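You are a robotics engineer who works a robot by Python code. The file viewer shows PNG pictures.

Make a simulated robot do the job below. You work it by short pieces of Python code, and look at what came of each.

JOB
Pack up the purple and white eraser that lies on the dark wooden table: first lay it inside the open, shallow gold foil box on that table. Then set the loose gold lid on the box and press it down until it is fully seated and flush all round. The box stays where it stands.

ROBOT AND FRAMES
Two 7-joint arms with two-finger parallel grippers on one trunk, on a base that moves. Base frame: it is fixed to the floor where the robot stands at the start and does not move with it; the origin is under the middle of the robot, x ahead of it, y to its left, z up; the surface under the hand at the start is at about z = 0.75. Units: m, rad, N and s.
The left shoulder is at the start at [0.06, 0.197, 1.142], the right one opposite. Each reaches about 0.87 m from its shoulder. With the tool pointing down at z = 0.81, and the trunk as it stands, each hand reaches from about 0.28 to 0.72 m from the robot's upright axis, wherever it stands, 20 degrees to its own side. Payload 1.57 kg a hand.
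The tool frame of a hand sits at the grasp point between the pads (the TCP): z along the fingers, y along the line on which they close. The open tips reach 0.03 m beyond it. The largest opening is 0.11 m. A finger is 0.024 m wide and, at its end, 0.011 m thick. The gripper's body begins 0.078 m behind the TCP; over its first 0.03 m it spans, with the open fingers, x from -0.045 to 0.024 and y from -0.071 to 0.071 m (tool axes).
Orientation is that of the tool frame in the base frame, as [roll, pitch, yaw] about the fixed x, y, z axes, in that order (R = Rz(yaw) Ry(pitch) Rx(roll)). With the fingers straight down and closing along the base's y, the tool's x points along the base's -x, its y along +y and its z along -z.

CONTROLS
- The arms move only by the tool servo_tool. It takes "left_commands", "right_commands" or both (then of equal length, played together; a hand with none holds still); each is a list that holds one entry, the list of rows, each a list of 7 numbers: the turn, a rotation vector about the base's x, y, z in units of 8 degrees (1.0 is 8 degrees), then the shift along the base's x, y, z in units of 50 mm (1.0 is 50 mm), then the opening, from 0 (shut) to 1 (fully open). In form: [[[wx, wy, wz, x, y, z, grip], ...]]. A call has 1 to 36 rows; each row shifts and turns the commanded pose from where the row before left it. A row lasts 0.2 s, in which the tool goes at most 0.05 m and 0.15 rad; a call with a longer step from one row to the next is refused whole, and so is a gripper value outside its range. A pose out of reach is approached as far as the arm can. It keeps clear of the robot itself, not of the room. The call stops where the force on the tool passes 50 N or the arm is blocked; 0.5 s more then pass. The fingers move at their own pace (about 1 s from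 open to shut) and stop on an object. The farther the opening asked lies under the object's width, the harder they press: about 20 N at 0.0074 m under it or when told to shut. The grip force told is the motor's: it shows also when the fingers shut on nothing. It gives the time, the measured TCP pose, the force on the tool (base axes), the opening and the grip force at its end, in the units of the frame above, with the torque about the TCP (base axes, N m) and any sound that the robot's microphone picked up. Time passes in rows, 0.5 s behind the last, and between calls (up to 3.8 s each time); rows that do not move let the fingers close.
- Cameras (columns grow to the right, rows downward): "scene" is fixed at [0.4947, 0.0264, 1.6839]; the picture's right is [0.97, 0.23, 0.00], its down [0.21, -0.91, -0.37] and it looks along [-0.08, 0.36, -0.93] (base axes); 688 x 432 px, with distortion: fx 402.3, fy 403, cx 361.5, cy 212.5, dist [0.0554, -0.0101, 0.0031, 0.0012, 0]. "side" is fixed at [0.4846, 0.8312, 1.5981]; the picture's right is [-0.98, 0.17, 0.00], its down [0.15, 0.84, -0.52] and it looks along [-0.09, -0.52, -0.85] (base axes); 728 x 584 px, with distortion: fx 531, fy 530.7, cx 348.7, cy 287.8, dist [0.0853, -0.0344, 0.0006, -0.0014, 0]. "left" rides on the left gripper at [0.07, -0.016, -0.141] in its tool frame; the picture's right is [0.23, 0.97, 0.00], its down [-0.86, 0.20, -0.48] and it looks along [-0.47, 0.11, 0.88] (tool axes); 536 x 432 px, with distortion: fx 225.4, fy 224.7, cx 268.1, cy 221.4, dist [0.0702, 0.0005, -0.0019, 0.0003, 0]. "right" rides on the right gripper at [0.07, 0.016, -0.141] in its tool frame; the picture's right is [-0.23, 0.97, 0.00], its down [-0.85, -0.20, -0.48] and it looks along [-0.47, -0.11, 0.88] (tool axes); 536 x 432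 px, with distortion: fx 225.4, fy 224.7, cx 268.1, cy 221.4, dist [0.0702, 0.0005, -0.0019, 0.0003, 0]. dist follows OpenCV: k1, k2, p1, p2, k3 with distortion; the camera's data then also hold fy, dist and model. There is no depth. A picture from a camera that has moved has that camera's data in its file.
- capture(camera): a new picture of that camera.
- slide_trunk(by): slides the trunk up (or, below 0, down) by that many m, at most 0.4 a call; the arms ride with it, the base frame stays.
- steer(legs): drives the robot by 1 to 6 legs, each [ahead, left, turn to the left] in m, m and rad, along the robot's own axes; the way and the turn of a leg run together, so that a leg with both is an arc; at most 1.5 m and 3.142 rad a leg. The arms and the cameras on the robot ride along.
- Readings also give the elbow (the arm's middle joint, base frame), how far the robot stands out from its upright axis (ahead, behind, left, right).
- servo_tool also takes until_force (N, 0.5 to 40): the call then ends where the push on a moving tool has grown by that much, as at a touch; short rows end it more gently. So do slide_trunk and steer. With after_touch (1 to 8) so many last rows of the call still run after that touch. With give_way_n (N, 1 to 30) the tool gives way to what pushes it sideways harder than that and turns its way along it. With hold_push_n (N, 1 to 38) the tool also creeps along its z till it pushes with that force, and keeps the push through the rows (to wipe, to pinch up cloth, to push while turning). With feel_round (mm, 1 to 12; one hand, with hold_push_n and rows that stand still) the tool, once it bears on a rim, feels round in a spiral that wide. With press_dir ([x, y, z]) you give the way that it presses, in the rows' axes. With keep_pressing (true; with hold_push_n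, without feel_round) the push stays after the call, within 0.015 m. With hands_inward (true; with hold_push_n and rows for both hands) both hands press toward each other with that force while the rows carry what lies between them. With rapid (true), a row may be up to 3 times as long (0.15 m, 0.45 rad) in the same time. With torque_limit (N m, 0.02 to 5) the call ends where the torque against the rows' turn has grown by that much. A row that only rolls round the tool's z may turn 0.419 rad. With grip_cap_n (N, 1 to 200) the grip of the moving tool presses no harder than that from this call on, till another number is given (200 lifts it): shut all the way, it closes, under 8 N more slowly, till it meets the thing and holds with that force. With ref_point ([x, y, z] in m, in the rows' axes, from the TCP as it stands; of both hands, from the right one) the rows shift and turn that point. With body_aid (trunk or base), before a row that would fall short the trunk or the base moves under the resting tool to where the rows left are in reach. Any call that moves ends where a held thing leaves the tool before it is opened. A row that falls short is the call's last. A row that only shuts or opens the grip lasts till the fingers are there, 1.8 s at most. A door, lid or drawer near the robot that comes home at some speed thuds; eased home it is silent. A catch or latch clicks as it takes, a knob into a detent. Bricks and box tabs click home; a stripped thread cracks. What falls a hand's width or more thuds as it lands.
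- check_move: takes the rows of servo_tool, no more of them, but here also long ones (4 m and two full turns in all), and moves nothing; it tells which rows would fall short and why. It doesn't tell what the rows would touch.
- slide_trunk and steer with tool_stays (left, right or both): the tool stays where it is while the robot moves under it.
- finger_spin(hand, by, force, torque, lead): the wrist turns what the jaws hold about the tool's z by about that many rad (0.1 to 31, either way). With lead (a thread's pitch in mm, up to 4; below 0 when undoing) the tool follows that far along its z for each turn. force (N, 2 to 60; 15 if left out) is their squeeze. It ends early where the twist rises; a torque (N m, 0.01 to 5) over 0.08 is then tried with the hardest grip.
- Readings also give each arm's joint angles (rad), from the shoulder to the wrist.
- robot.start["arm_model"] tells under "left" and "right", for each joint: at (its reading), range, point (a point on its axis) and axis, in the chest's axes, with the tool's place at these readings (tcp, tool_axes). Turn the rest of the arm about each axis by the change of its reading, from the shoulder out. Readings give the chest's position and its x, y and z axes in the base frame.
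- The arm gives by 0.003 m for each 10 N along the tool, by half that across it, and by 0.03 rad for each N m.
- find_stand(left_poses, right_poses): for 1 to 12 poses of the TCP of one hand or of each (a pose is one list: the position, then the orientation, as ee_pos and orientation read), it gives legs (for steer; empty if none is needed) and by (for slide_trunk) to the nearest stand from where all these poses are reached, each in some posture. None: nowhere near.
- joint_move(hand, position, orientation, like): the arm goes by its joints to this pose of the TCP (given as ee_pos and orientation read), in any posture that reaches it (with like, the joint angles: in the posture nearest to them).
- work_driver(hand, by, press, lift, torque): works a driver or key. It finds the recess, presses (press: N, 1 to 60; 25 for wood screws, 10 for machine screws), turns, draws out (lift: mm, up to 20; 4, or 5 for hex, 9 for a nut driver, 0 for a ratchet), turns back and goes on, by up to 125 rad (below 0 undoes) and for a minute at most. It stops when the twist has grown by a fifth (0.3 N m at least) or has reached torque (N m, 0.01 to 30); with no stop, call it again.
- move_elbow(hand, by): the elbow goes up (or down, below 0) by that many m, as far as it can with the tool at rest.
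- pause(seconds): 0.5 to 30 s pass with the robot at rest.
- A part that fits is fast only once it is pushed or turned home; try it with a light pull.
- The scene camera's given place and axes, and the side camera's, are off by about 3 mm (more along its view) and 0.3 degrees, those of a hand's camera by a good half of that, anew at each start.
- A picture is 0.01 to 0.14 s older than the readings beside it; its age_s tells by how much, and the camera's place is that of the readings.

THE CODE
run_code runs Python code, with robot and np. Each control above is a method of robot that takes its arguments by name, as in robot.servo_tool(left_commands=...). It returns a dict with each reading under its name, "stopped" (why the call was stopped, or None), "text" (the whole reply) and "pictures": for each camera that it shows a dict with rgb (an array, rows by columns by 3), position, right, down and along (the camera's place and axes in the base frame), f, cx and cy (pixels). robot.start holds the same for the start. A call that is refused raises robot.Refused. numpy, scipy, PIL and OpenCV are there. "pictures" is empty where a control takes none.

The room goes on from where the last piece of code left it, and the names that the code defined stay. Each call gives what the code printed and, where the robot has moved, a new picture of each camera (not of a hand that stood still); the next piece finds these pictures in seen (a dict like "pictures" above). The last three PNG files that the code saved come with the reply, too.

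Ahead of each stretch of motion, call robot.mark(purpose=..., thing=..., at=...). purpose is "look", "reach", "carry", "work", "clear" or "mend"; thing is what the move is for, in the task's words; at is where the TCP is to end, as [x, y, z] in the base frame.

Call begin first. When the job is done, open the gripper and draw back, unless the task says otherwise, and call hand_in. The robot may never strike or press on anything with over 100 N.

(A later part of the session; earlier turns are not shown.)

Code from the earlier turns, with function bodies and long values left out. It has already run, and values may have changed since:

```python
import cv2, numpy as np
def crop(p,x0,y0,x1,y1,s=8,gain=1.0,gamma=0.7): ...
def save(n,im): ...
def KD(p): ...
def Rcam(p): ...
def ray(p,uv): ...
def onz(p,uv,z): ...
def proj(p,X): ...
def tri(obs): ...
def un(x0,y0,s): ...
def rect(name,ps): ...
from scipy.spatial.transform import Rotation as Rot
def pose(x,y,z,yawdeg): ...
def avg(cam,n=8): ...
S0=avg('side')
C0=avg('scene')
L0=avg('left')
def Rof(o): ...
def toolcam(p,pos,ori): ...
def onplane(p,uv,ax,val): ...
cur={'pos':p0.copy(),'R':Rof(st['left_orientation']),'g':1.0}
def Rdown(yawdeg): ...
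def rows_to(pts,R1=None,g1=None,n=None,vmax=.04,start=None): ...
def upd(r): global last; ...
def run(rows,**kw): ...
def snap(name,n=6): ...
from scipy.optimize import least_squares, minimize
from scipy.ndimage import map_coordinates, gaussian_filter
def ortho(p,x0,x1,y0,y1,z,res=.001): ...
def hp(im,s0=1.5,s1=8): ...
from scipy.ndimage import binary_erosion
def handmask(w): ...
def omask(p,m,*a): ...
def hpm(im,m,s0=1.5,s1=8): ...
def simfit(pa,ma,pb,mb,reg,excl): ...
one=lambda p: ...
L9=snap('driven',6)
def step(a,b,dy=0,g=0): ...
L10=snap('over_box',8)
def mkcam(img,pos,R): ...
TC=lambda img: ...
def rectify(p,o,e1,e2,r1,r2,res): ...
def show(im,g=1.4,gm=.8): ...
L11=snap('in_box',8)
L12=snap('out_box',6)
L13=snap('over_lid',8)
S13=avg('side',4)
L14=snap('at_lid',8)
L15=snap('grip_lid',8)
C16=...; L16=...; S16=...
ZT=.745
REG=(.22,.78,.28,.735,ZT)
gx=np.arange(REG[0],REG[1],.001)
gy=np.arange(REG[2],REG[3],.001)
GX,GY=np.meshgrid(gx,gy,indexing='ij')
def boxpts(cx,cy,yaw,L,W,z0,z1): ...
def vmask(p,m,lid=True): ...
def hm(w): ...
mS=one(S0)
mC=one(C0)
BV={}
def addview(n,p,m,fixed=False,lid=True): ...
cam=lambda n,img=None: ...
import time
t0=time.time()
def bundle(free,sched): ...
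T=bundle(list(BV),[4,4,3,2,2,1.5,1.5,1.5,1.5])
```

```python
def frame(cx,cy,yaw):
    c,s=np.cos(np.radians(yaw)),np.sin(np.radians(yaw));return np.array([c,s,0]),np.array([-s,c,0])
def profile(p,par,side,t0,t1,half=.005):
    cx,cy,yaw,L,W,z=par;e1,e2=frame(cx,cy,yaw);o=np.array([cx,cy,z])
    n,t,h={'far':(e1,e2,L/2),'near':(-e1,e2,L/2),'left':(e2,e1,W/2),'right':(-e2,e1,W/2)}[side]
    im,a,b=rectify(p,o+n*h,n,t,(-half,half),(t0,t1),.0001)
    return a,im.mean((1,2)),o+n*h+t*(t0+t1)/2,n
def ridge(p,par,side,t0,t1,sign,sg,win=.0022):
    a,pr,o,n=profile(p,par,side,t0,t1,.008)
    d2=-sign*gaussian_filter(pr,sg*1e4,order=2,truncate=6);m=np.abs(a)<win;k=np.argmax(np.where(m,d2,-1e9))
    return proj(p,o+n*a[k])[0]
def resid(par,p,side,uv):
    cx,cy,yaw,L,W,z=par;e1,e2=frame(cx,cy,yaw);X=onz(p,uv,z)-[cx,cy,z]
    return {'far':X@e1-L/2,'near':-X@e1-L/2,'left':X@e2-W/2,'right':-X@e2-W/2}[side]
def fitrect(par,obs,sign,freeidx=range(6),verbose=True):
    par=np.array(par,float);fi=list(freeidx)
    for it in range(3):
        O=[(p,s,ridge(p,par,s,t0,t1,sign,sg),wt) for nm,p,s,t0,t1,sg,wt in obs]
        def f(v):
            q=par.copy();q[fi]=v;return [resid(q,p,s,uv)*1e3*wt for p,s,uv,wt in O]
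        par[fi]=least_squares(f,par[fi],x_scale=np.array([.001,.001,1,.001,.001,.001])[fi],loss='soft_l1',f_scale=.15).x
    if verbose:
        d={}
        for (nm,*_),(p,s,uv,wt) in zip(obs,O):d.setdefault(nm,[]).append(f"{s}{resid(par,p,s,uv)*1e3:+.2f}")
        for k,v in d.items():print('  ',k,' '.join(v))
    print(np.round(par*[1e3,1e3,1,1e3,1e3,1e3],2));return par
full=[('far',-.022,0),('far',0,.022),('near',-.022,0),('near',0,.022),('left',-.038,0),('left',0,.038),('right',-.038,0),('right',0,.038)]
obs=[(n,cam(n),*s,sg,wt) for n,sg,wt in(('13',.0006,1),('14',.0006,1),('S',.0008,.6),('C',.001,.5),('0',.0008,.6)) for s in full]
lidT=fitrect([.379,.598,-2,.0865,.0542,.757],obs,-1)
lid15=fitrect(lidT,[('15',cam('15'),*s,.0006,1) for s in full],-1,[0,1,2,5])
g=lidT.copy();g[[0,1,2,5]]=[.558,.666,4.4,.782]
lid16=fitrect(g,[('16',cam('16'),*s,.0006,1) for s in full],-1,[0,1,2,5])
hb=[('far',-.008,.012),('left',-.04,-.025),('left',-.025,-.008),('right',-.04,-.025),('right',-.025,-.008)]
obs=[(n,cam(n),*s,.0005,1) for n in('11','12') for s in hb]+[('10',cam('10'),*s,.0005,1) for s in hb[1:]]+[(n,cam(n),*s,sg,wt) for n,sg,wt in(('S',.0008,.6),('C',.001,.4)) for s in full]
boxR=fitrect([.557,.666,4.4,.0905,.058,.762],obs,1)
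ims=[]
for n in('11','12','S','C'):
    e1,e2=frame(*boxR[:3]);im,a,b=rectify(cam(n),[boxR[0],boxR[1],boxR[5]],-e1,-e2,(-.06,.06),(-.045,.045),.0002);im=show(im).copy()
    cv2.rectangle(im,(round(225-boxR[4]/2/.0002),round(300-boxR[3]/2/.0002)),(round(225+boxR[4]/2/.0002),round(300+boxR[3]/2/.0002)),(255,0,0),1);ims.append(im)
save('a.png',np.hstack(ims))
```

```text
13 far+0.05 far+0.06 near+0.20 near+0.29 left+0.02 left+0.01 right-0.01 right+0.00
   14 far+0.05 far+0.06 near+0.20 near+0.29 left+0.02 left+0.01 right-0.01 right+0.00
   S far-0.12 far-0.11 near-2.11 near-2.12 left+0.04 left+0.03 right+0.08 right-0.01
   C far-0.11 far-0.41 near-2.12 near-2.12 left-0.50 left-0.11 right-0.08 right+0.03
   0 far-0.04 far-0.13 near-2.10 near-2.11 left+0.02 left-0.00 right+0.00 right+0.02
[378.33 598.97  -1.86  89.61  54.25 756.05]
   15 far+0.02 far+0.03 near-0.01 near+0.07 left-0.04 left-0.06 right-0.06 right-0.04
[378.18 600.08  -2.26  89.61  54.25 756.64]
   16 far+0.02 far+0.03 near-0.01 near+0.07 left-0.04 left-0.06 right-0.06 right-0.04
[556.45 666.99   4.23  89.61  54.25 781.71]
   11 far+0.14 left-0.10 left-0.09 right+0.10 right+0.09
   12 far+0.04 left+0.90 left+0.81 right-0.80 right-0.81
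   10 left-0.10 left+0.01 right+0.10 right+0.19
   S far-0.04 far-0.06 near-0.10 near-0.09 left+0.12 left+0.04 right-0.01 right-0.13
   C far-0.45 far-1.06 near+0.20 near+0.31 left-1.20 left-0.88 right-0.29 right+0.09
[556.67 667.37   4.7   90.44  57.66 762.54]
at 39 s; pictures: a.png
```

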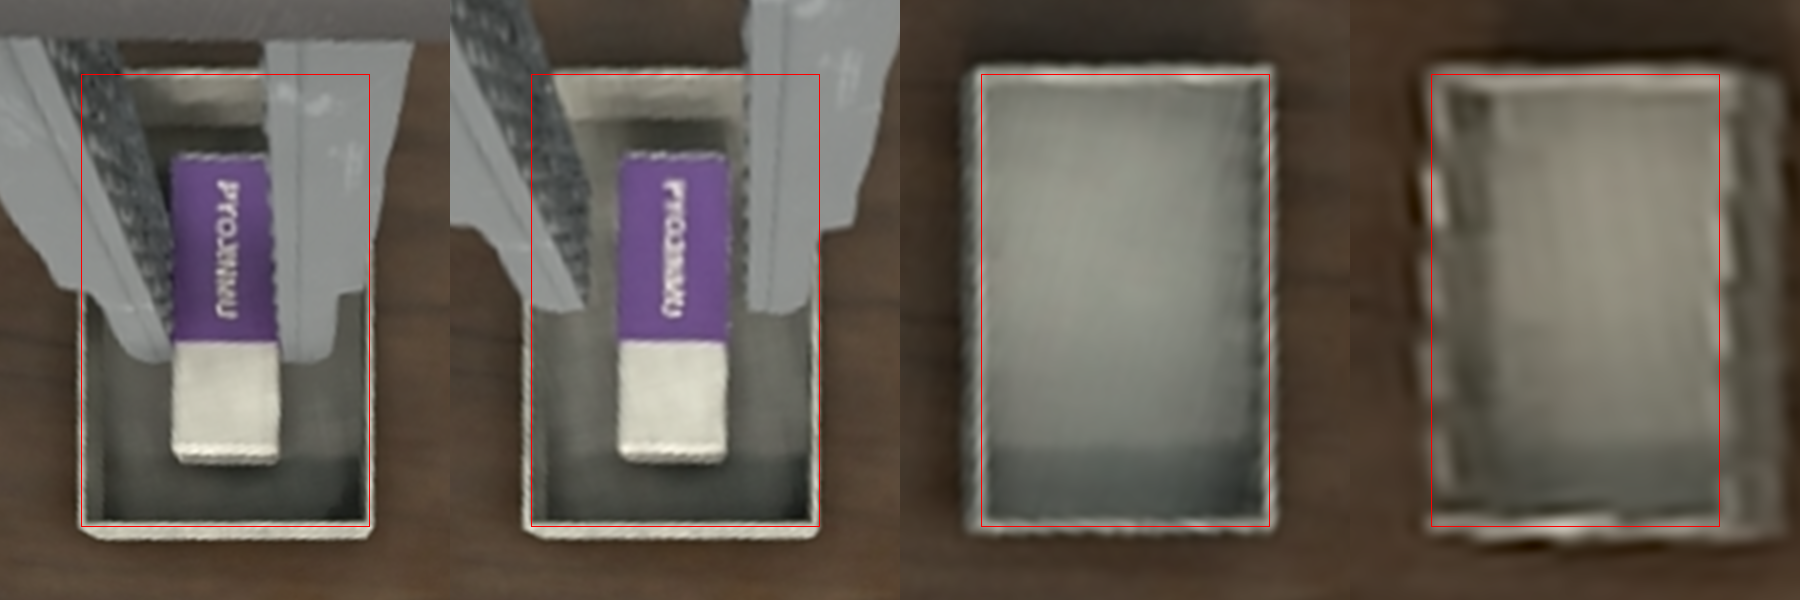

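```python
def ridge(p,par,side,t0,t1,sign,sg,win=.0013):
    a,pr,o,n=profile(p,par,side,t0,t1,.008)
    if sign<0:pr=np.log(pr+3)
    d2=-sign*gaussian_filter(pr,sg*1e4,order=2,truncate=6);m=np.abs(a)<win;k=np.argmax(np.where(m,d2,-1e9))
    return proj(p,o+n*a[k])[0]
obs=[(n,cam(n),*s,sg,wt) for n,sg,wt in(('13',.0005,1),('14',.0005,1),('S',.0008,.6),('C',.001,.5),('0',.0008,.6)) for s in full]
lidT=fitrect([.3799,.599,-1.86,.0865,.0542,.756],obs,-1)
lid15=fitrect(lidT+[0,.001,-.4,0,0,0],[('15',cam('15'),*s,.0005,1) for s in full],-1,[0,1,2,5])
g=lidT.copy();g[[0,1,2,5]]=[.558,.667,4.23,.7815]
lid16=fitrect(g,[('16',cam('16'),*s,.0005,1) for s in full],-1,[0,1,2,5])
vis=[('near',-.022,0),('near',0,.022),('left',-.038,-.022),('right',-.038,-.022)]
fitrect(lid16,[('S',cam('S',S16),*s,.0008,1) for s in vis]+[('C',cam('C',C16),*s,.001,.7) for s in vis+[('far',-.022,.005)]],-1,[0,1,5])
obs=[('12',cam('12'),*s,.0005,1) for s in hb]+[('S',cam('S',S13),*s,.0008,.6) for s in full]
box2=fitrect(boxR+[0,.0008,0,0,0,0],obs,1,[0,1,2])
ims=[]
for p in(cam('12'),cam('16')):
    e1,e2=frame(*box2[:3]);im,a,b=rectify(p,[box2[0],box2[1],ZT],-e1,-e2,(.035,.055),(-.045,.045),.0001);ims.append(show(im))
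save('a.png',np.vstack(ims))
print('lid tilt now (deg)',np.degrees(Rot.from_matrix(BV['16']['R']@BV['15']['R'].T).as_rotvec()))
```

```text
13 far+0.00 far+0.01 near-0.07 near-0.08 left+0.02 left+0.01 right-0.01 right+0.01
   14 far+0.10 far+0.01 near+0.03 near+0.02 left+0.02 left+0.01 right-0.01 right+0.01
   S far+0.00 far+0.01 near+0.13 near+0.22 left+0.02 left+0.11 right-0.01 right+0.01
   C far-0.10 far-0.29 near-0.17 near-0.28 left-0.38 left-0.19 right-0.11 right+0.11
   0 far+0.00 far-0.09 near+0.13 near+0.12 left+0.02 left+0.01 right-0.01 right+0.01
[379.65 598.93  -1.81  86.83  54.23 756.13]
   15 far+0.00 far-0.00 near-0.00 near-0.00 left-0.00 left-0.00 right-0.00 right-0.00
[379.91 600.06  -2.24  86.83  54.23 756.28]
   16 far+0.00 far-0.00 near-0.00 near-0.00 left-0.00 left+0.00 right-0.00 right-0.00
[558.1  667.11   4.2   86.83  54.23 781.43]
   S near-0.20 near+0.00 left+0.11 right+0.09
   C near+0.30 near+0.20 left+0.09 right+0.11 far+0.09
[557.82 666.85   4.2   86.83  54.23 780.57]
   12 far-0.01 left+0.02 left-0.08 right-0.02 right+0.08
   S far+0.08 far+0.09 near+0.12 near+0.01 left+0.22 left+0.10 right-0.02 right-0.00
[556.68 668.29   4.85  90.44  57.66 762.54]
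lid tilt now (deg) [ 0.1616 -0.1011  6.5198]
at 39 s; pictures: a.png
```

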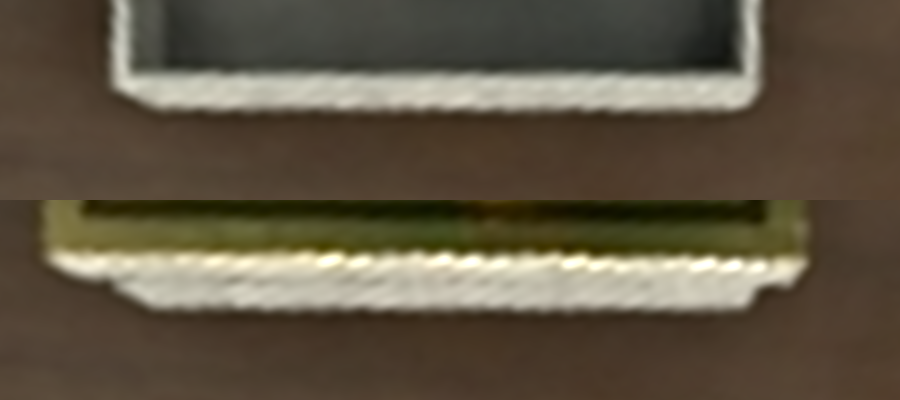

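```python
def mm(dx=0,dy=0,dz=0,rx=0,ry=0,rz=0,g=None): return [rx/8,ry/8,rz/8,dx/50,dy/50,dz/50,cur['g'] if g is None else g]
def measure(name,w=.062):
    p=snap(name,6);addview(name,p,hm(w),lid=False)
    bundle([name],[3,2,1.5,1.5,1.5])
    c=lid16[[0,1,5]];dR=BV[name]['R']@BV['16']['R'].T
    c=BV[name]['pos']+dR@(c-BV['16']['pos'])
    g=lid16.copy();g[[0,1,5]]=c;g[2]+=np.degrees(Rot.from_matrix(dR).as_rotvec()[2])
    print('if no slip',np.round(g*[1e3,1e3,1,1e3,1e3,1e3],2))
    f=fitrect(g,[(name,cam(name),*s,.0005,1) for s in full],-1,[0,1,2,5])
    print('lid-box',np.round((f-box2)[[0,1,2,5]]*[1e3,1e3,1,1e3],2),'tilt',np.degrees(Rot.from_matrix(BV[name]['R']@BV['15']['R'].T).as_rotvec())[:2])
    return f
r=run([mm(-.7,.6,-2.5,-.08,.05,.3),mm(-.7,.6,-2.5,-.08,.05,.3)],until_force=4)
f17=measure('17')
```

```text
t: 39.3
left_ee_pos: [0.5548, 0.6697, 0.8017]
left_orientation: [-3.138, 0.001, -3.054]
left_ft_force: [-0.1, -0.2, -1.3]
left_wrist_torque: [0.01, -0.01, 0.0]
left_gripper_width: 0.0613
left_grasp_force: 20.3
left_joint angles: [0.553, 1.271, -0.003, 0.923, 0.007, 0.946, -0.471]
left_elbow: [0.3222, 0.5246, 1.2001]
left joints allow a turn about the tool's z of: [2.793, -3.84]
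robot x, y, heading: [0.0011, 0.165, -0.003]
chest position: [0.0024, 0.1675, 1.1407]
stops so far: 1
17 (array([0.5548, 0.6697, 0.8017]), [-3.138, 0.001, -3.054], 0.0613) [ 0.0694 -0.0184 -0.1404]
step 0.00038 step 0.00019 step 3e-05 step 0.0 step 0.0 
17 [0.4874 0.6489 0.9418] [ 0.3  0.1 -0.3] [ 0.25  0.06 -0.  ] 0.0031
if no slip [557.35 669.18   4.64  86.83  54.23 777.02]
   17 far+0.00 far-0.00 near-0.00 near-0.00 left-0.00 left-0.00 right-0.00 right-0.00
[557.35 669.12   4.78  86.83  54.23 777.08]
lid-box [ 0.67  0.83 -0.06 14.55] tilt [-0.3042 -0.2115]
at 39 s; pictures: scene, left, side
```

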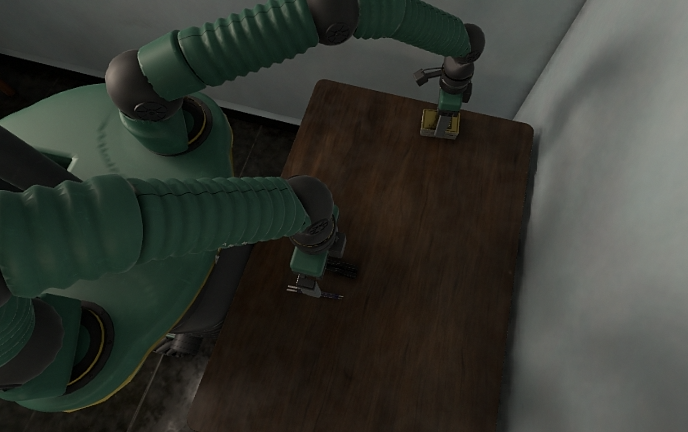

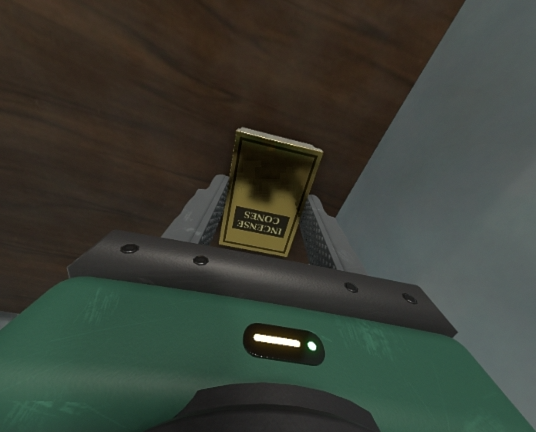

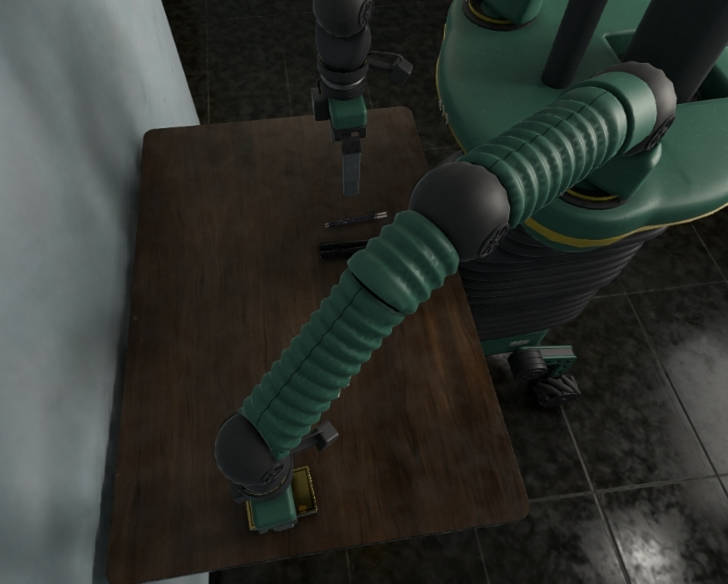

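```python
r=run([mm(-.3,-.35,-1.1),mm(-.3,-.35,-1.1)],until_force=4)
f18=measure('18')
```

```text
t: 40.4
left_ee_pos: [0.5538, 0.6675, 0.7986]
left_orientation: [-3.138, 0.001, -3.054]
left_ft_force: [-1.2, -0.4, -0.7]
left_wrist_torque: [0.02, 0.0, 0.0]
left_gripper_width: 0.0613
left_grasp_force: 20.0
left_joint angles: [0.552, 1.271, -0.003, 0.932, 0.007, 0.937, -0.469]
left_elbow: [0.3244, 0.5263, 1.2012]
left joints allow a turn about the tool's z of: [2.793, -3.84]
robot x, y, heading: [0.0011, 0.165, -0.003]
chest position: [0.0023, 0.1673, 1.1407]
stops so far: 1
18 (array([0.5538, 0.6675, 0.7986]), [-3.138, 0.001, -3.054], 0.0613) [ 0.0692 -0.0173 -0.1401]
step 0.0005 step 0.0001 step 2e-05 step 0.0 step 0.0 
18 [0.4864 0.6477 0.9392] [ 0.2 -0.   0.5] [ 0.14  0.05 -0.03] 0.0029
if no slip [556.39 667.86   4.66  86.83  54.23 774.49]
   18 far-0.00 far+0.00 near-0.00 near-0.00 left-0.00 left-0.00 right-0.00 right-0.00
[556.39 667.81   4.8   86.83  54.23 774.55]
lid-box [-0.29 -0.48 -0.04 12.02] tilt [-0.3367 -0.215 ]
at 40 s; pictures: scene, side
```

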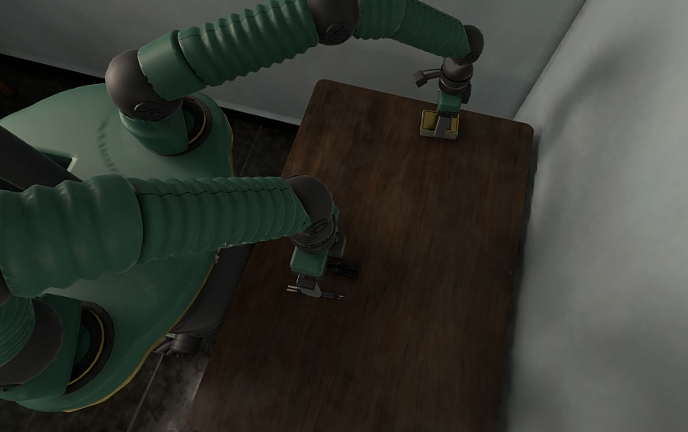

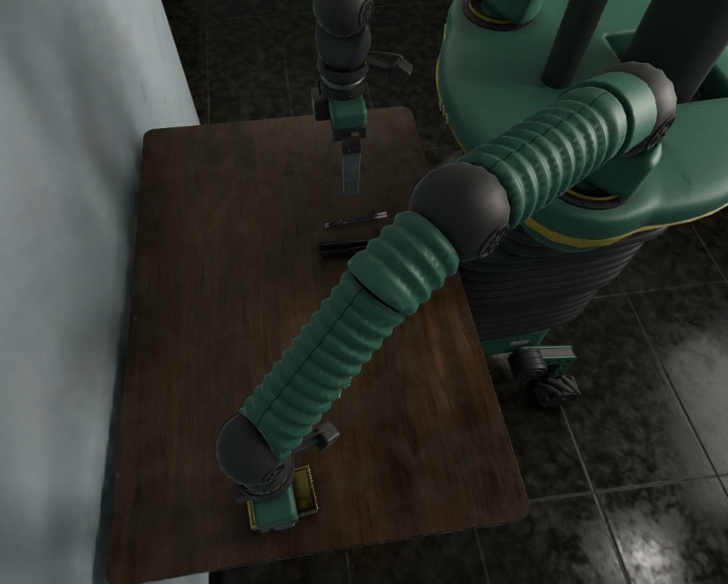

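```python
robot.mark(purpose='work',thing='gold lid',at=[.555,.668,.788])
r=run([mm(.2,.35,-.6)]+[mm(0,0,-1)]*11,until_force=6)
f19=measure('19')
```

```text
t: 42.4
left_ee_pos: [0.5543, 0.6686, 0.7963]
left_orientation: [-3.135, -0.003, -3.054]
left_ft_force: [-0.4, 0.2, -0.1]
left_wrist_torque: [-0.06, -0.03, 0.01]
left_gripper_width: 0.0613
left_grasp_force: 20.2
left_joint angles: [0.555, 1.286, -0.002, 0.908, 0.007, 0.951, -0.473]
left_elbow: [0.3249, 0.5253, 1.1955]
left joints allow a turn about the tool's z of: [2.793, -3.84]
robot x, y, heading: [0.0011, 0.165, -0.003]
chest position: [0.0019, 0.167, 1.1407]
stops so far: 1
stopped in row 8 (left hand): the force on the tool changed by as much as was asked; the commanded pose now lies on the row's line, as far along as the tool got
19 (array([0.5543, 0.6686, 0.7963]), [-3.135, -0.003, -3.054], 0.0613) [ 0.0697 -0.017  -0.1415]
step 0.0003 step 0.0001 step 3e-05 step 0.0 step 0.0 
19 [0.487  0.6494 0.9378] [ 0.3 -0.1 -0.3] [ 0.13 -0.01 -0.09] 0.0027
if no slip [556.49 668.98   4.63  86.83  54.23 772.75]
   19 far+0.04 far-0.05 near-0.00 near-0.01 left+0.02 left+0.00 right+0.00 right+0.02
[556.48 668.91   4.82  86.83  54.23 772.67]
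lid-box [-0.2   0.61 -0.03 10.13] tilt [-0.5201 -0.0234]
at 42 s; pictures: scene, side
```

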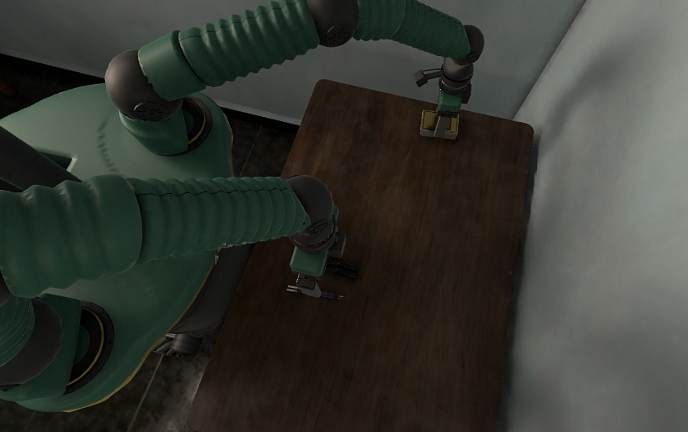

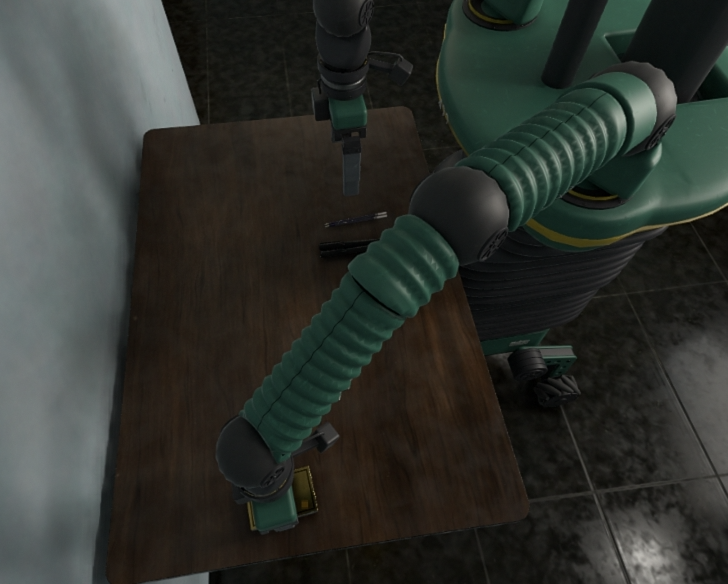

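```python
r=run([mm(.1,-.45,0,.25,0,0),mm()])
f20=measure('20')
def boxedge(names):
    ims=[]
    for n in names:
        e1,e2=frame(*box2[:3]);im,a,b=rectify(cam(n),[box2[0],box2[1],ZT],-e1,-e2,(.035,.052),(-.045,.045),.0001);ims.append(show(im))
    save('a.png',np.vstack(ims))
boxedge(['16','18','19','20'])
```

```text
t: 42.8
left_ee_pos: [0.5545, 0.6683, 0.7964]
left_orientation: [-3.14, -0.004, -3.054]
left_ft_force: [-1.3, -0.4, 2.9]
left_wrist_torque: [-0.06, -0.05, -0.05]
left_gripper_width: 0.0613
left_grasp_force: 20.2
left_joint angles: [0.55, 1.285, -0.007, 0.911, 0.003, 0.948, -0.466]
left_elbow: [0.3224, 0.5236, 1.1943]
left joints allow a turn about the tool's z of: [2.793, -3.84]
robot x, y, heading: [0.0011, 0.165, -0.003]
chest position: [0.0018, 0.1669, 1.1407]
stops so far: 1
20 (array([0.5545, 0.6683, 0.7964]), [-3.14, -0.004, -3.054], 0.0613) [ 0.0684 -0.0166 -0.1415]
step 0.0009 step 0.00021 step 4e-05 step 0.0 step 0.0 
20 [0.4874 0.6481 0.9378] [-1.  -1.  -0.4] [ 0.19  0.03 -0.08] 0.0025
if no slip [556.7  668.86   4.65  86.83  54.23 772.83]
   20 far-0.01 far-0.00 near-0.05 near+0.04 left+0.02 left+0.00 right+0.00 right+0.02
[556.75 668.86   4.74  86.83  54.23 772.67]
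lid-box [ 0.07  0.56 -0.11 10.13] tilt [-0.1138  0.0292]
at 43 s; pictures: scene, side, a.png
```

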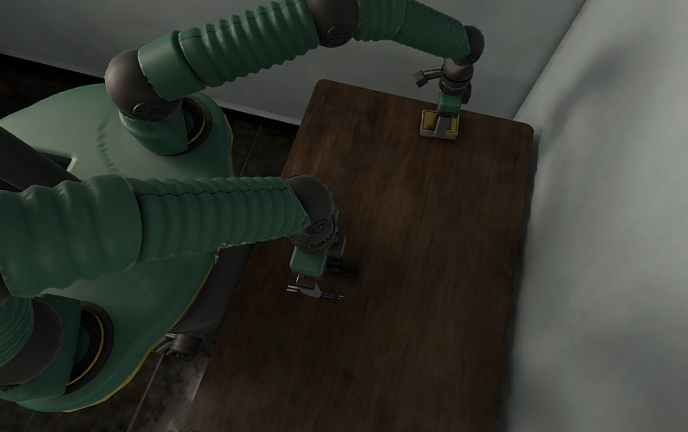

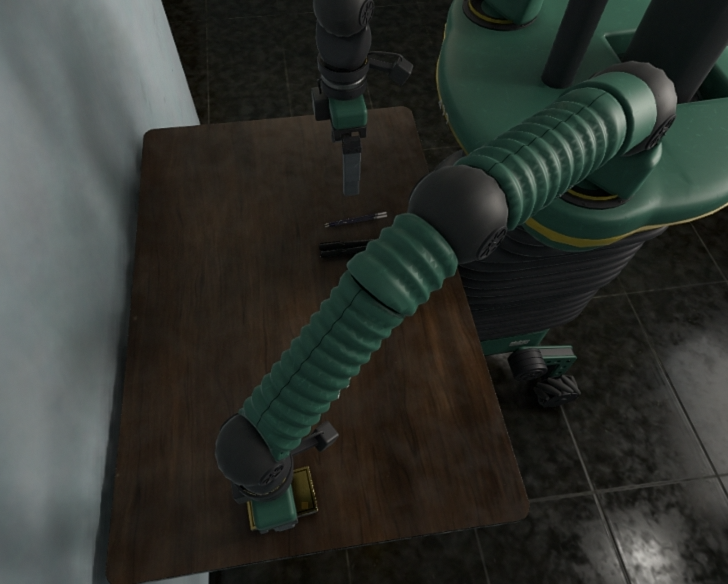

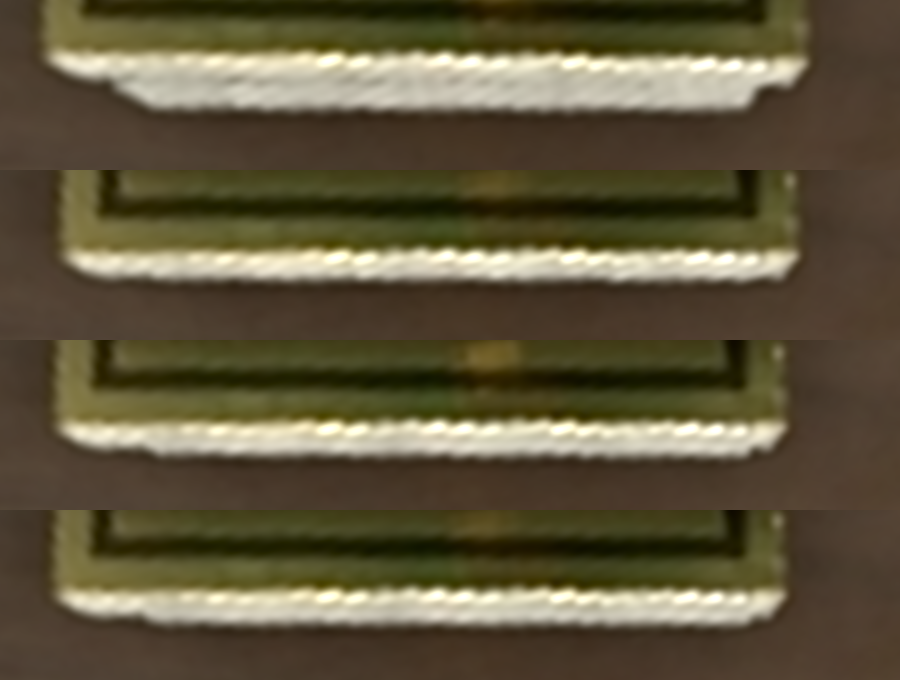

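```python
u=un(330,120,6);p=cam('9')
b0=onz(p,u(838,897),ZT);o,d=ray(p,u(920,966));t=((b0-o)[:2]@d[:2])/(d[:2]@d[:2]);print(b0,o+t*d)
g=box2.copy();g[5]=.7617
obs=[('12',cam('12'),*s,.0005,1) for s in hb]+[('S',cam('S',S13),*s,.0008,.6) for s in full]
box3=fitrect(g,obs,1,[0,1,2,3,4])
r=run([mm(0,-.25,.6),mm(0,-.3,0)])
f21=measure('21');boxedge(['16','19','20','21'])
```

```text
[0.6057 0.6423 0.745 ] [0.606  0.6422 0.7615]
   12 far+0.11 left+0.01 left+0.01 right-0.00 right+0.00
   S far-0.09 far-0.19 near+0.00 near-0.00 left-0.09 left+0.01 right-0.00 right+0.00
[556.81 668.24   4.62  90.9   57.89 761.7 ]
t: 43.9
left_ee_pos: [0.5556, 0.6652, 0.7976]
left_orientation: [-3.14, -0.004, -3.054]
left_ft_force: [0.9, 0.2, 0.8]
left_wrist_torque: [-0.01, -0.03, 0.01]
left_gripper_width: 0.0613
left_grasp_force: 20.0
left_joint angles: [0.543, 1.276, -0.007, 0.927, 0.003, 0.939, -0.461]
left_elbow: [0.3215, 0.5212, 1.1986]
left joints allow a turn about the tool's z of: [2.793, -3.84]
robot x, y, heading: [0.0011, 0.165, -0.003]
chest position: [0.0022, 0.1673, 1.1407]
stops so far: 1
21 (array([0.5556, 0.6652, 0.7976]), [-3.14, -0.004, -3.054], 0.0613) [ 0.0705 -0.0168 -0.1407]
step 0.00072 step 0.00011 step 3e-05 step 1e-05 step 0.0 
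21 [0.4882 0.6452 0.9381] [ 0.8 -0.4 -0.5] [ 0.17  0.   -0.01] 0.0024
if no slip [557.32 666.05   4.67  86.83  54.23 773.07]
   21 far+0.00 far-0.00 near-0.00 near-0.00 left-0.00 left-0.00 right-0.00 right-0.00
[557.37 666.04   4.76  86.83  54.23 772.91]
lid-box [ 0.68 -2.25 -0.09 10.37] tilt [-0.094   0.0606]
at 44 s; pictures: scene, side, a.png
```

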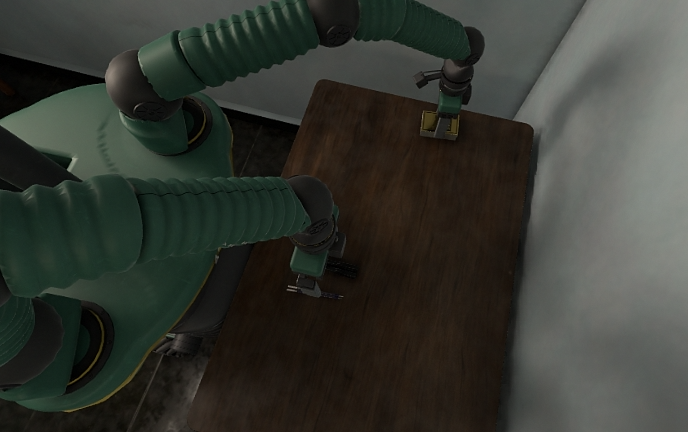

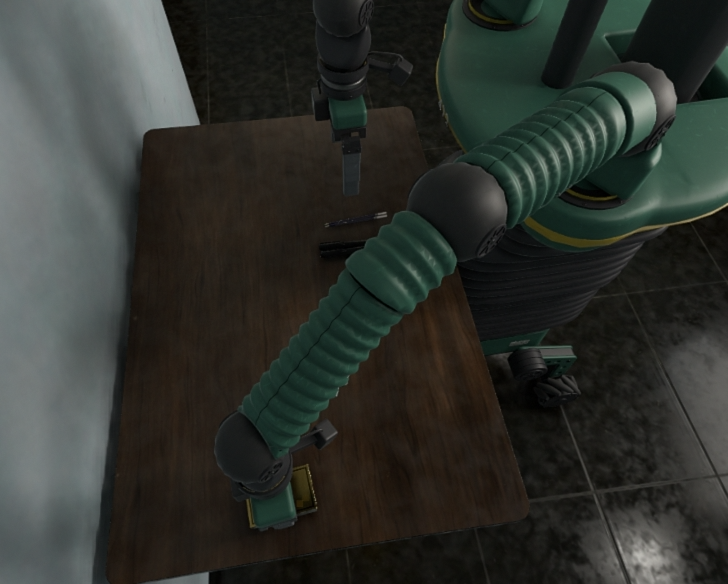

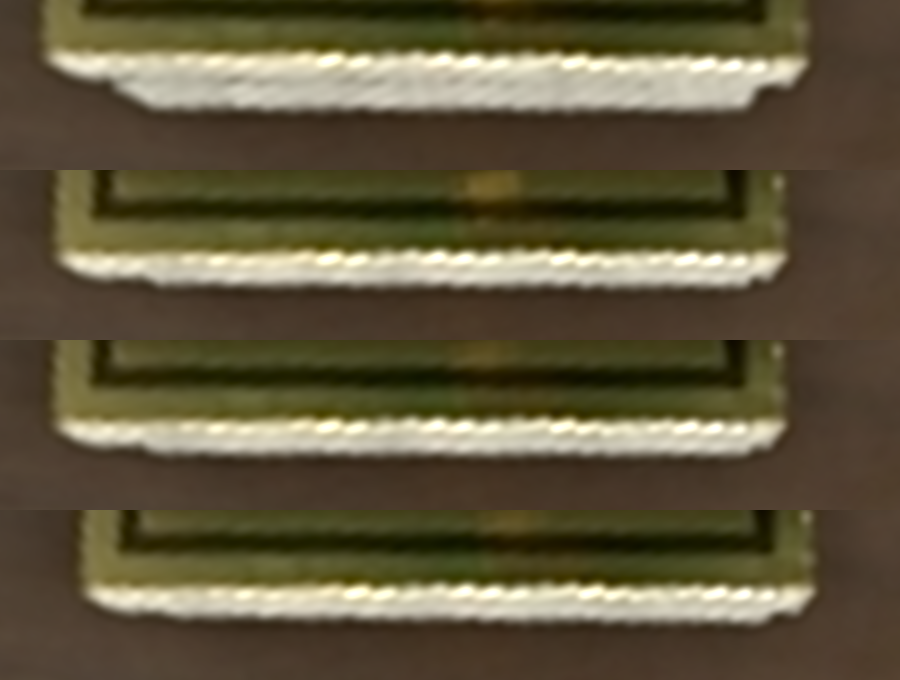

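```python
r=run([mm()]*8,hold_push_n=12,feel_round=2)
f22=measure('22');boxedge(['16','20','21','22'])
C22=avg('scene',8);S22=avg('side',6)
save('c.png',np.hstack([crop(C22,410,95,470,150,12,1.5,.7),crop(S22,240,455,330,538,8,1.5,.7)[:660]]))
```

```text
t: 46.4
left_ee_pos: [0.5568, 0.6662, 0.7879]
left_orientation: [-3.14, -0.004, -3.055]
left_ft_force: [-0.8, -1.0, 2.3]
left_mean force: [-0.51, -0.01, 4.87]
left_wrist_torque: [0.0, -0.05, -0.03]
left_gripper_width: 0.0613
left_grasp_force: 19.8
left_joint angles: [0.545, 1.311, -0.007, 0.89, 0.003, 0.942, -0.463]
left_elbow: [0.3254, 0.523, 1.1888]
left joints allow a turn about the tool's z of: [2.793, -3.84]
the left tool went since the first touch: [0.0014, 0.0009, -0.0006]
robot x, y, heading: [0.0011, 0.165, -0.003]
chest position: [0.0018, 0.1668, 1.1406]
heard: snap
stops so far: 1
stopped in row 8 (left hand): it sank and bears again, or is held from two sides; the commanded pose is now the measured one
22 (array([0.5568, 0.6662, 0.7879]), [-3.14, -0.004, -3.055], 0.0613) [ 0.0701 -0.017  -0.1402]
step 0.00065 step 0.00039 step 0.0001 step 0.0 step 0.0 
22 [0.4894 0.6464 0.9283] [ 0.4 -0.1 -0.1] [ 0.11  0.1  -0.04] 0.0033
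if no slip [558.62 667.07   4.61  86.83  54.23 763.24]
   22 far+0.04 far-0.05 near-0.00 near-0.01 left+0.02 left+0.00 right+0.00 right+0.02
[558.67 667.07   4.66  86.83  54.23 763.01]
lid-box [ 1.99 -1.22 -0.18  0.48] tilt [-0.1321  0.0464]
at 46 s; pictures: scene, left, side, a.png, c.png
```

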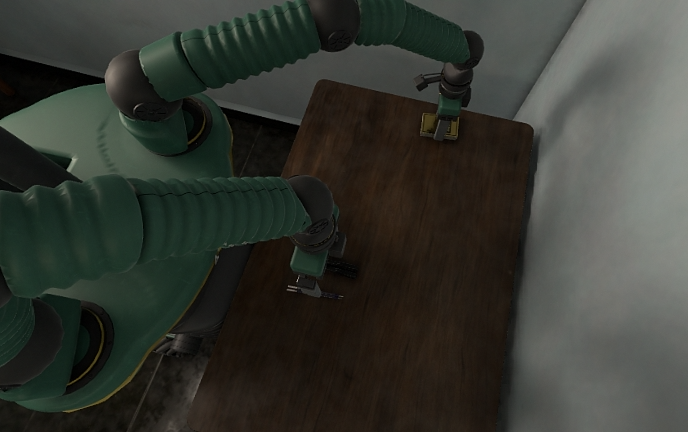

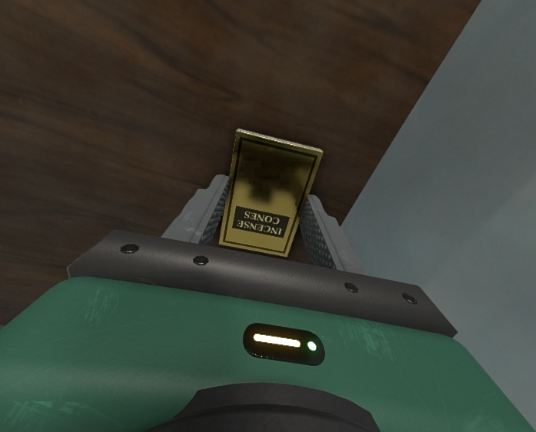

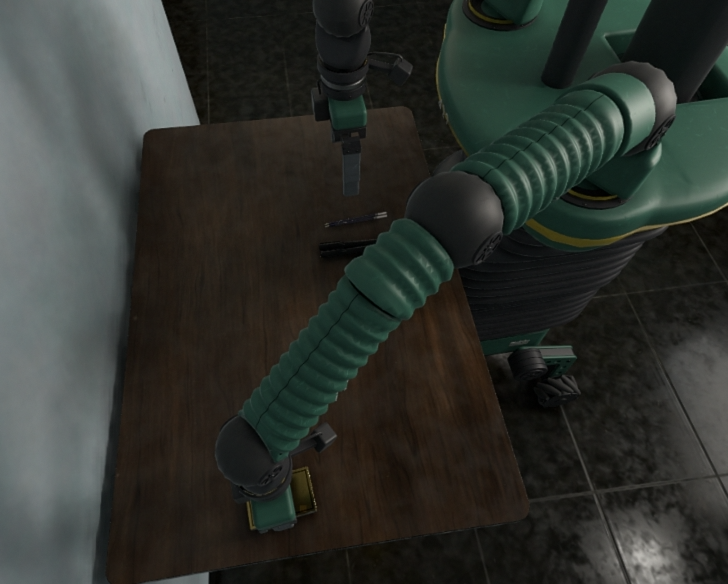

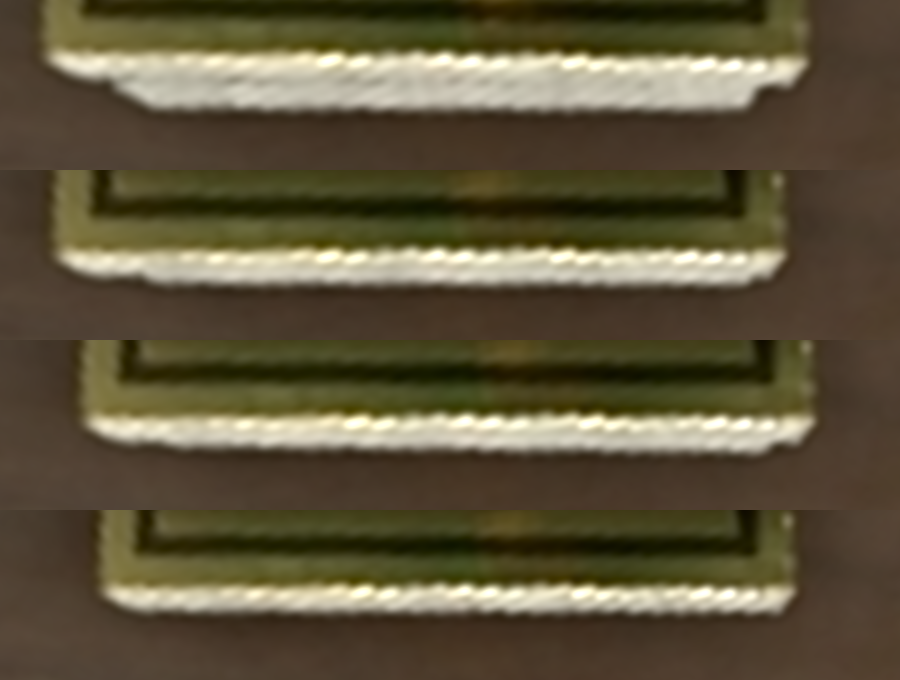

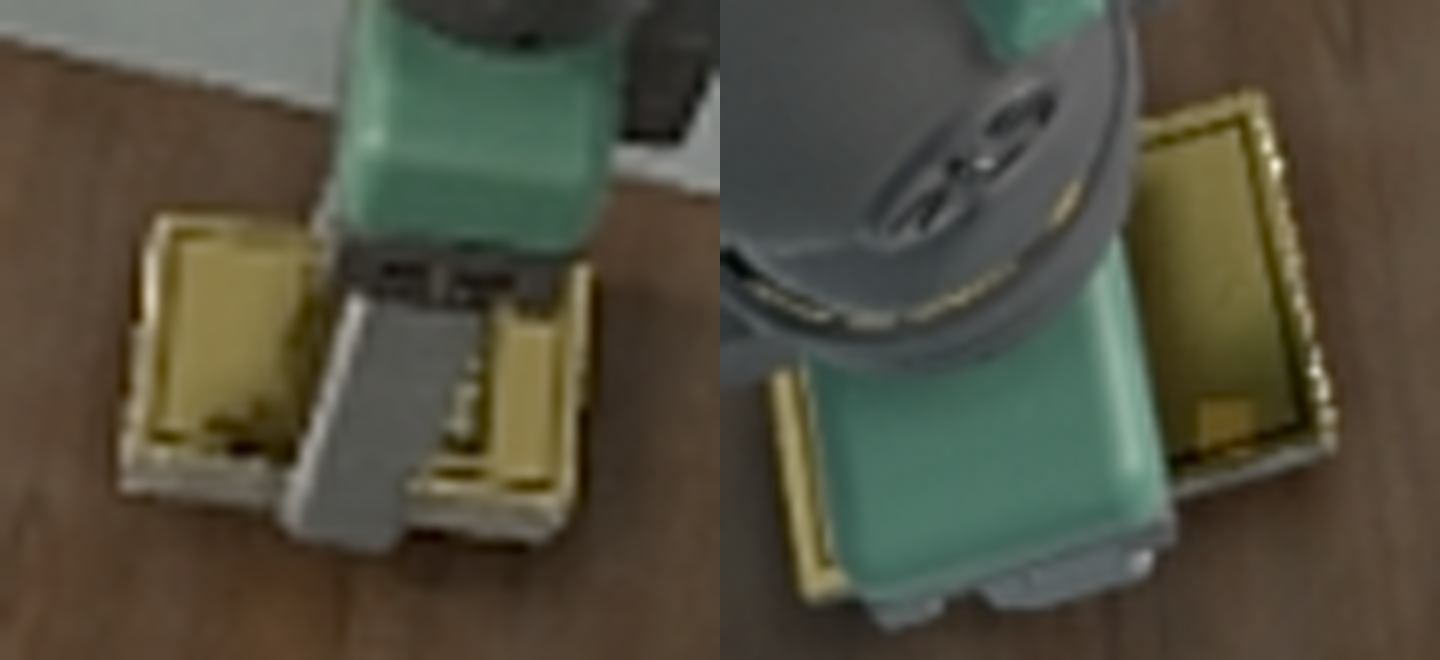

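```python
x,y,z=cur['pos']
end=[.47,.60,.90]
robot.mark(purpose='clear',thing='gold lid',at=end)
cur['g']=.08/.11
rows=[mm()]+rows_to([(x,y,.85),(x-.02,y-.015,.88),end],g1=1.0,n=8)
r=run(rows)
L23=snap('end',6);C23=avg('scene',8);S23=avg('side',8)
addview('end',L23,hm(.11),lid=False);bundle(['end'],[3,2,1.5,1.5])
obs=[(n,p,*s,sg,wt) for n,p,sg,wt in(('S',cam('S',S23),.0008,1),('C',cam('C',C23),.001,.7)) for s in full]
fe=fitrect(f22,obs,-1,[0,1,2,5])
save('c.png',np.hstack([crop(C23,410,95,470,150,12,1.5,.7),crop(S23,240,455,330,538,8,1.5,.7)[:660]]))
save('a.png',crop(L23,250,170,390,290,8,1.4,.8))
```

```text
t: 49.0
left_ee_pos: [0.4678, 0.6005, 0.8971]
left_orientation: [3.136, -0.006, -3.053]
left_ft_force: [1.1, -0.4, -0.3]
left_wrist_torque: [0.03, 0.0, 0.01]
left_gripper_width: 0.1091
left_grasp_force: 0.1
left_joint angles: [0.517, 0.744, -0.009, 1.656, 0.002, 0.744, -0.438]
left_elbow: [0.2651, 0.4802, 1.346]
left joints allow a turn about the tool's z of: [3.316, -4.189]
robot x, y, heading: [0.0011, 0.165, -0.003]
chest position: [0.002, 0.1669, 1.1407]
stops so far: 1
end (array([0.4678, 0.6005, 0.8971]), [3.136, -0.006, -3.053], 0.1091) [ 0.0683 -0.0161 -0.1392]
step 0.00114 step 0.00012 step 0.00012 step 0.0 
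end [0.4026 0.5806 1.0378] [ 0.5 -0.1  1.2] [ 0.16 -0.03 -0.03] 0.0043
   S far+0.18 far+0.08 near+0.02 near+0.02 left-0.00 left+0.00 right+0.00 right+0.00
   C far-0.22 far-0.42 near-0.38 near+0.22 left+0.20 left-0.19 right-0.00 right-0.01
[558.49 667.03   4.8   86.83  54.23 762.96]
at 49 s; pictures: scene, left, side, c.png, a.png
```

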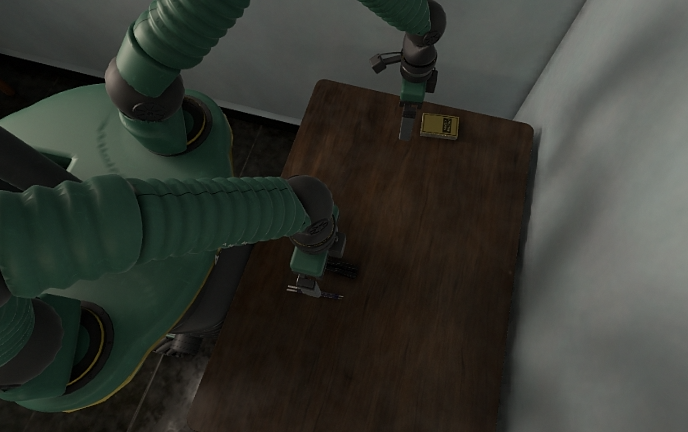

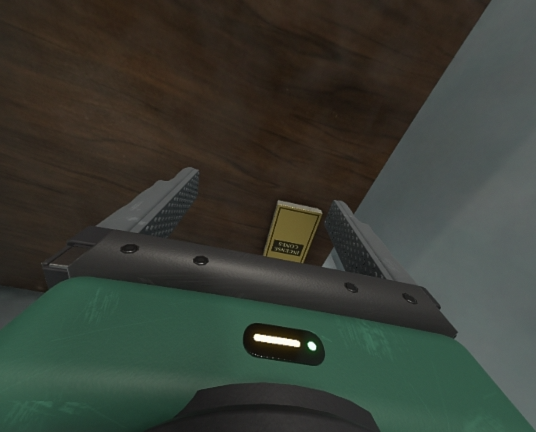

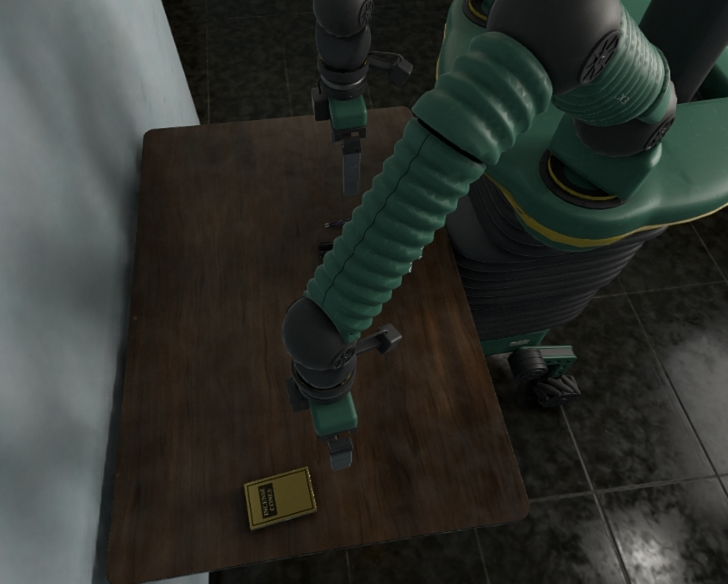

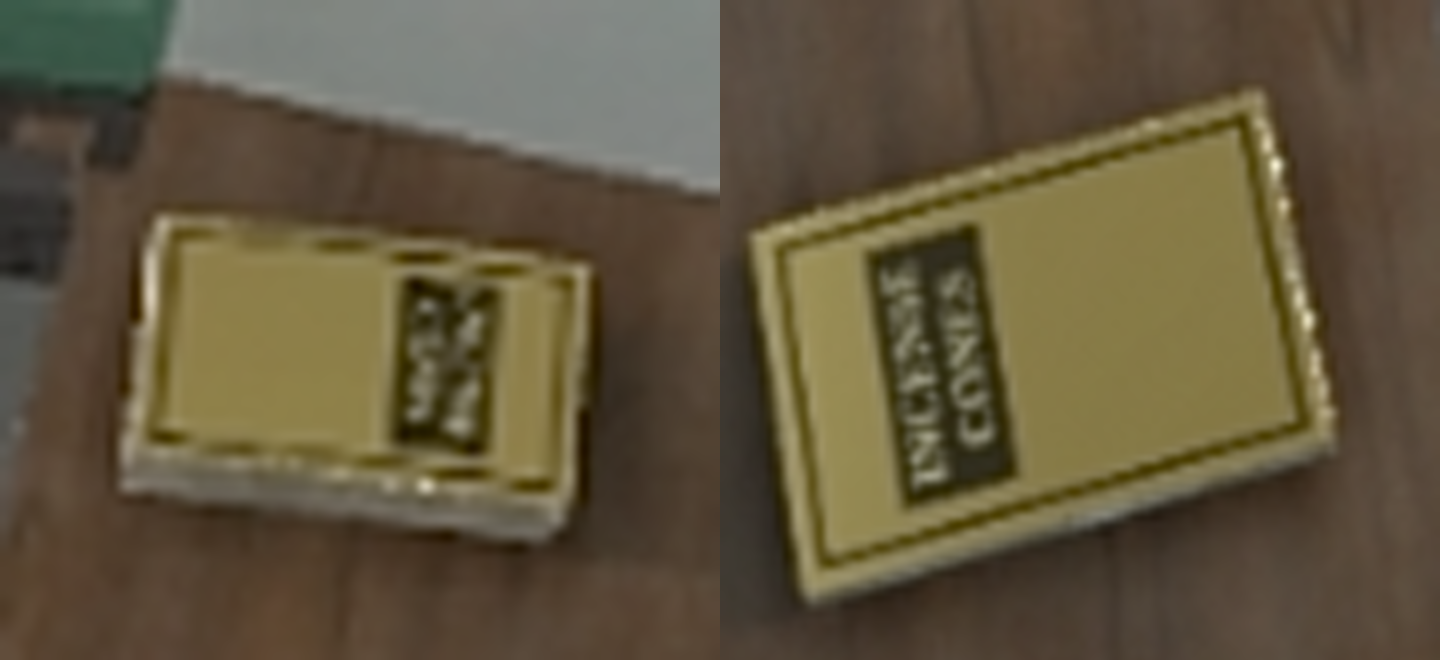

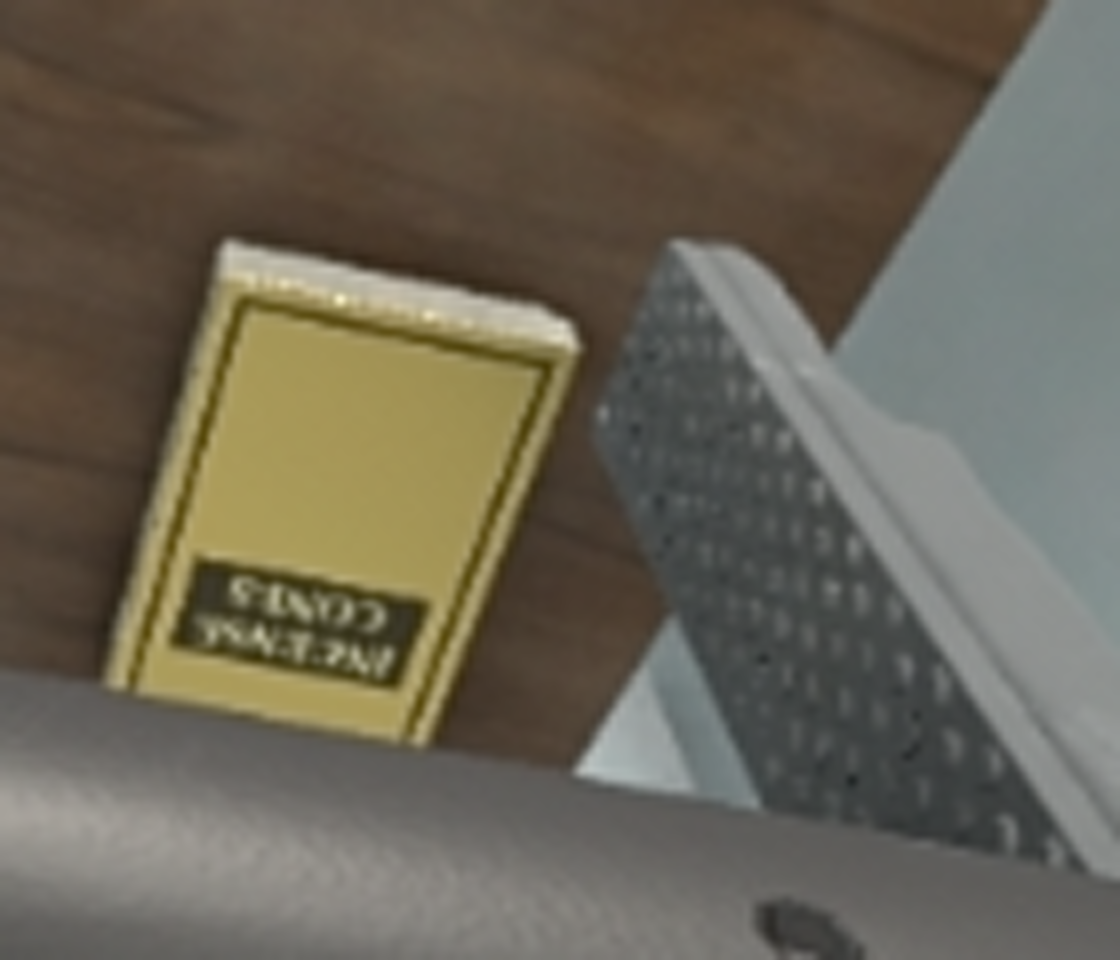

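Request:
hand_in()

```text
Handed in.
```

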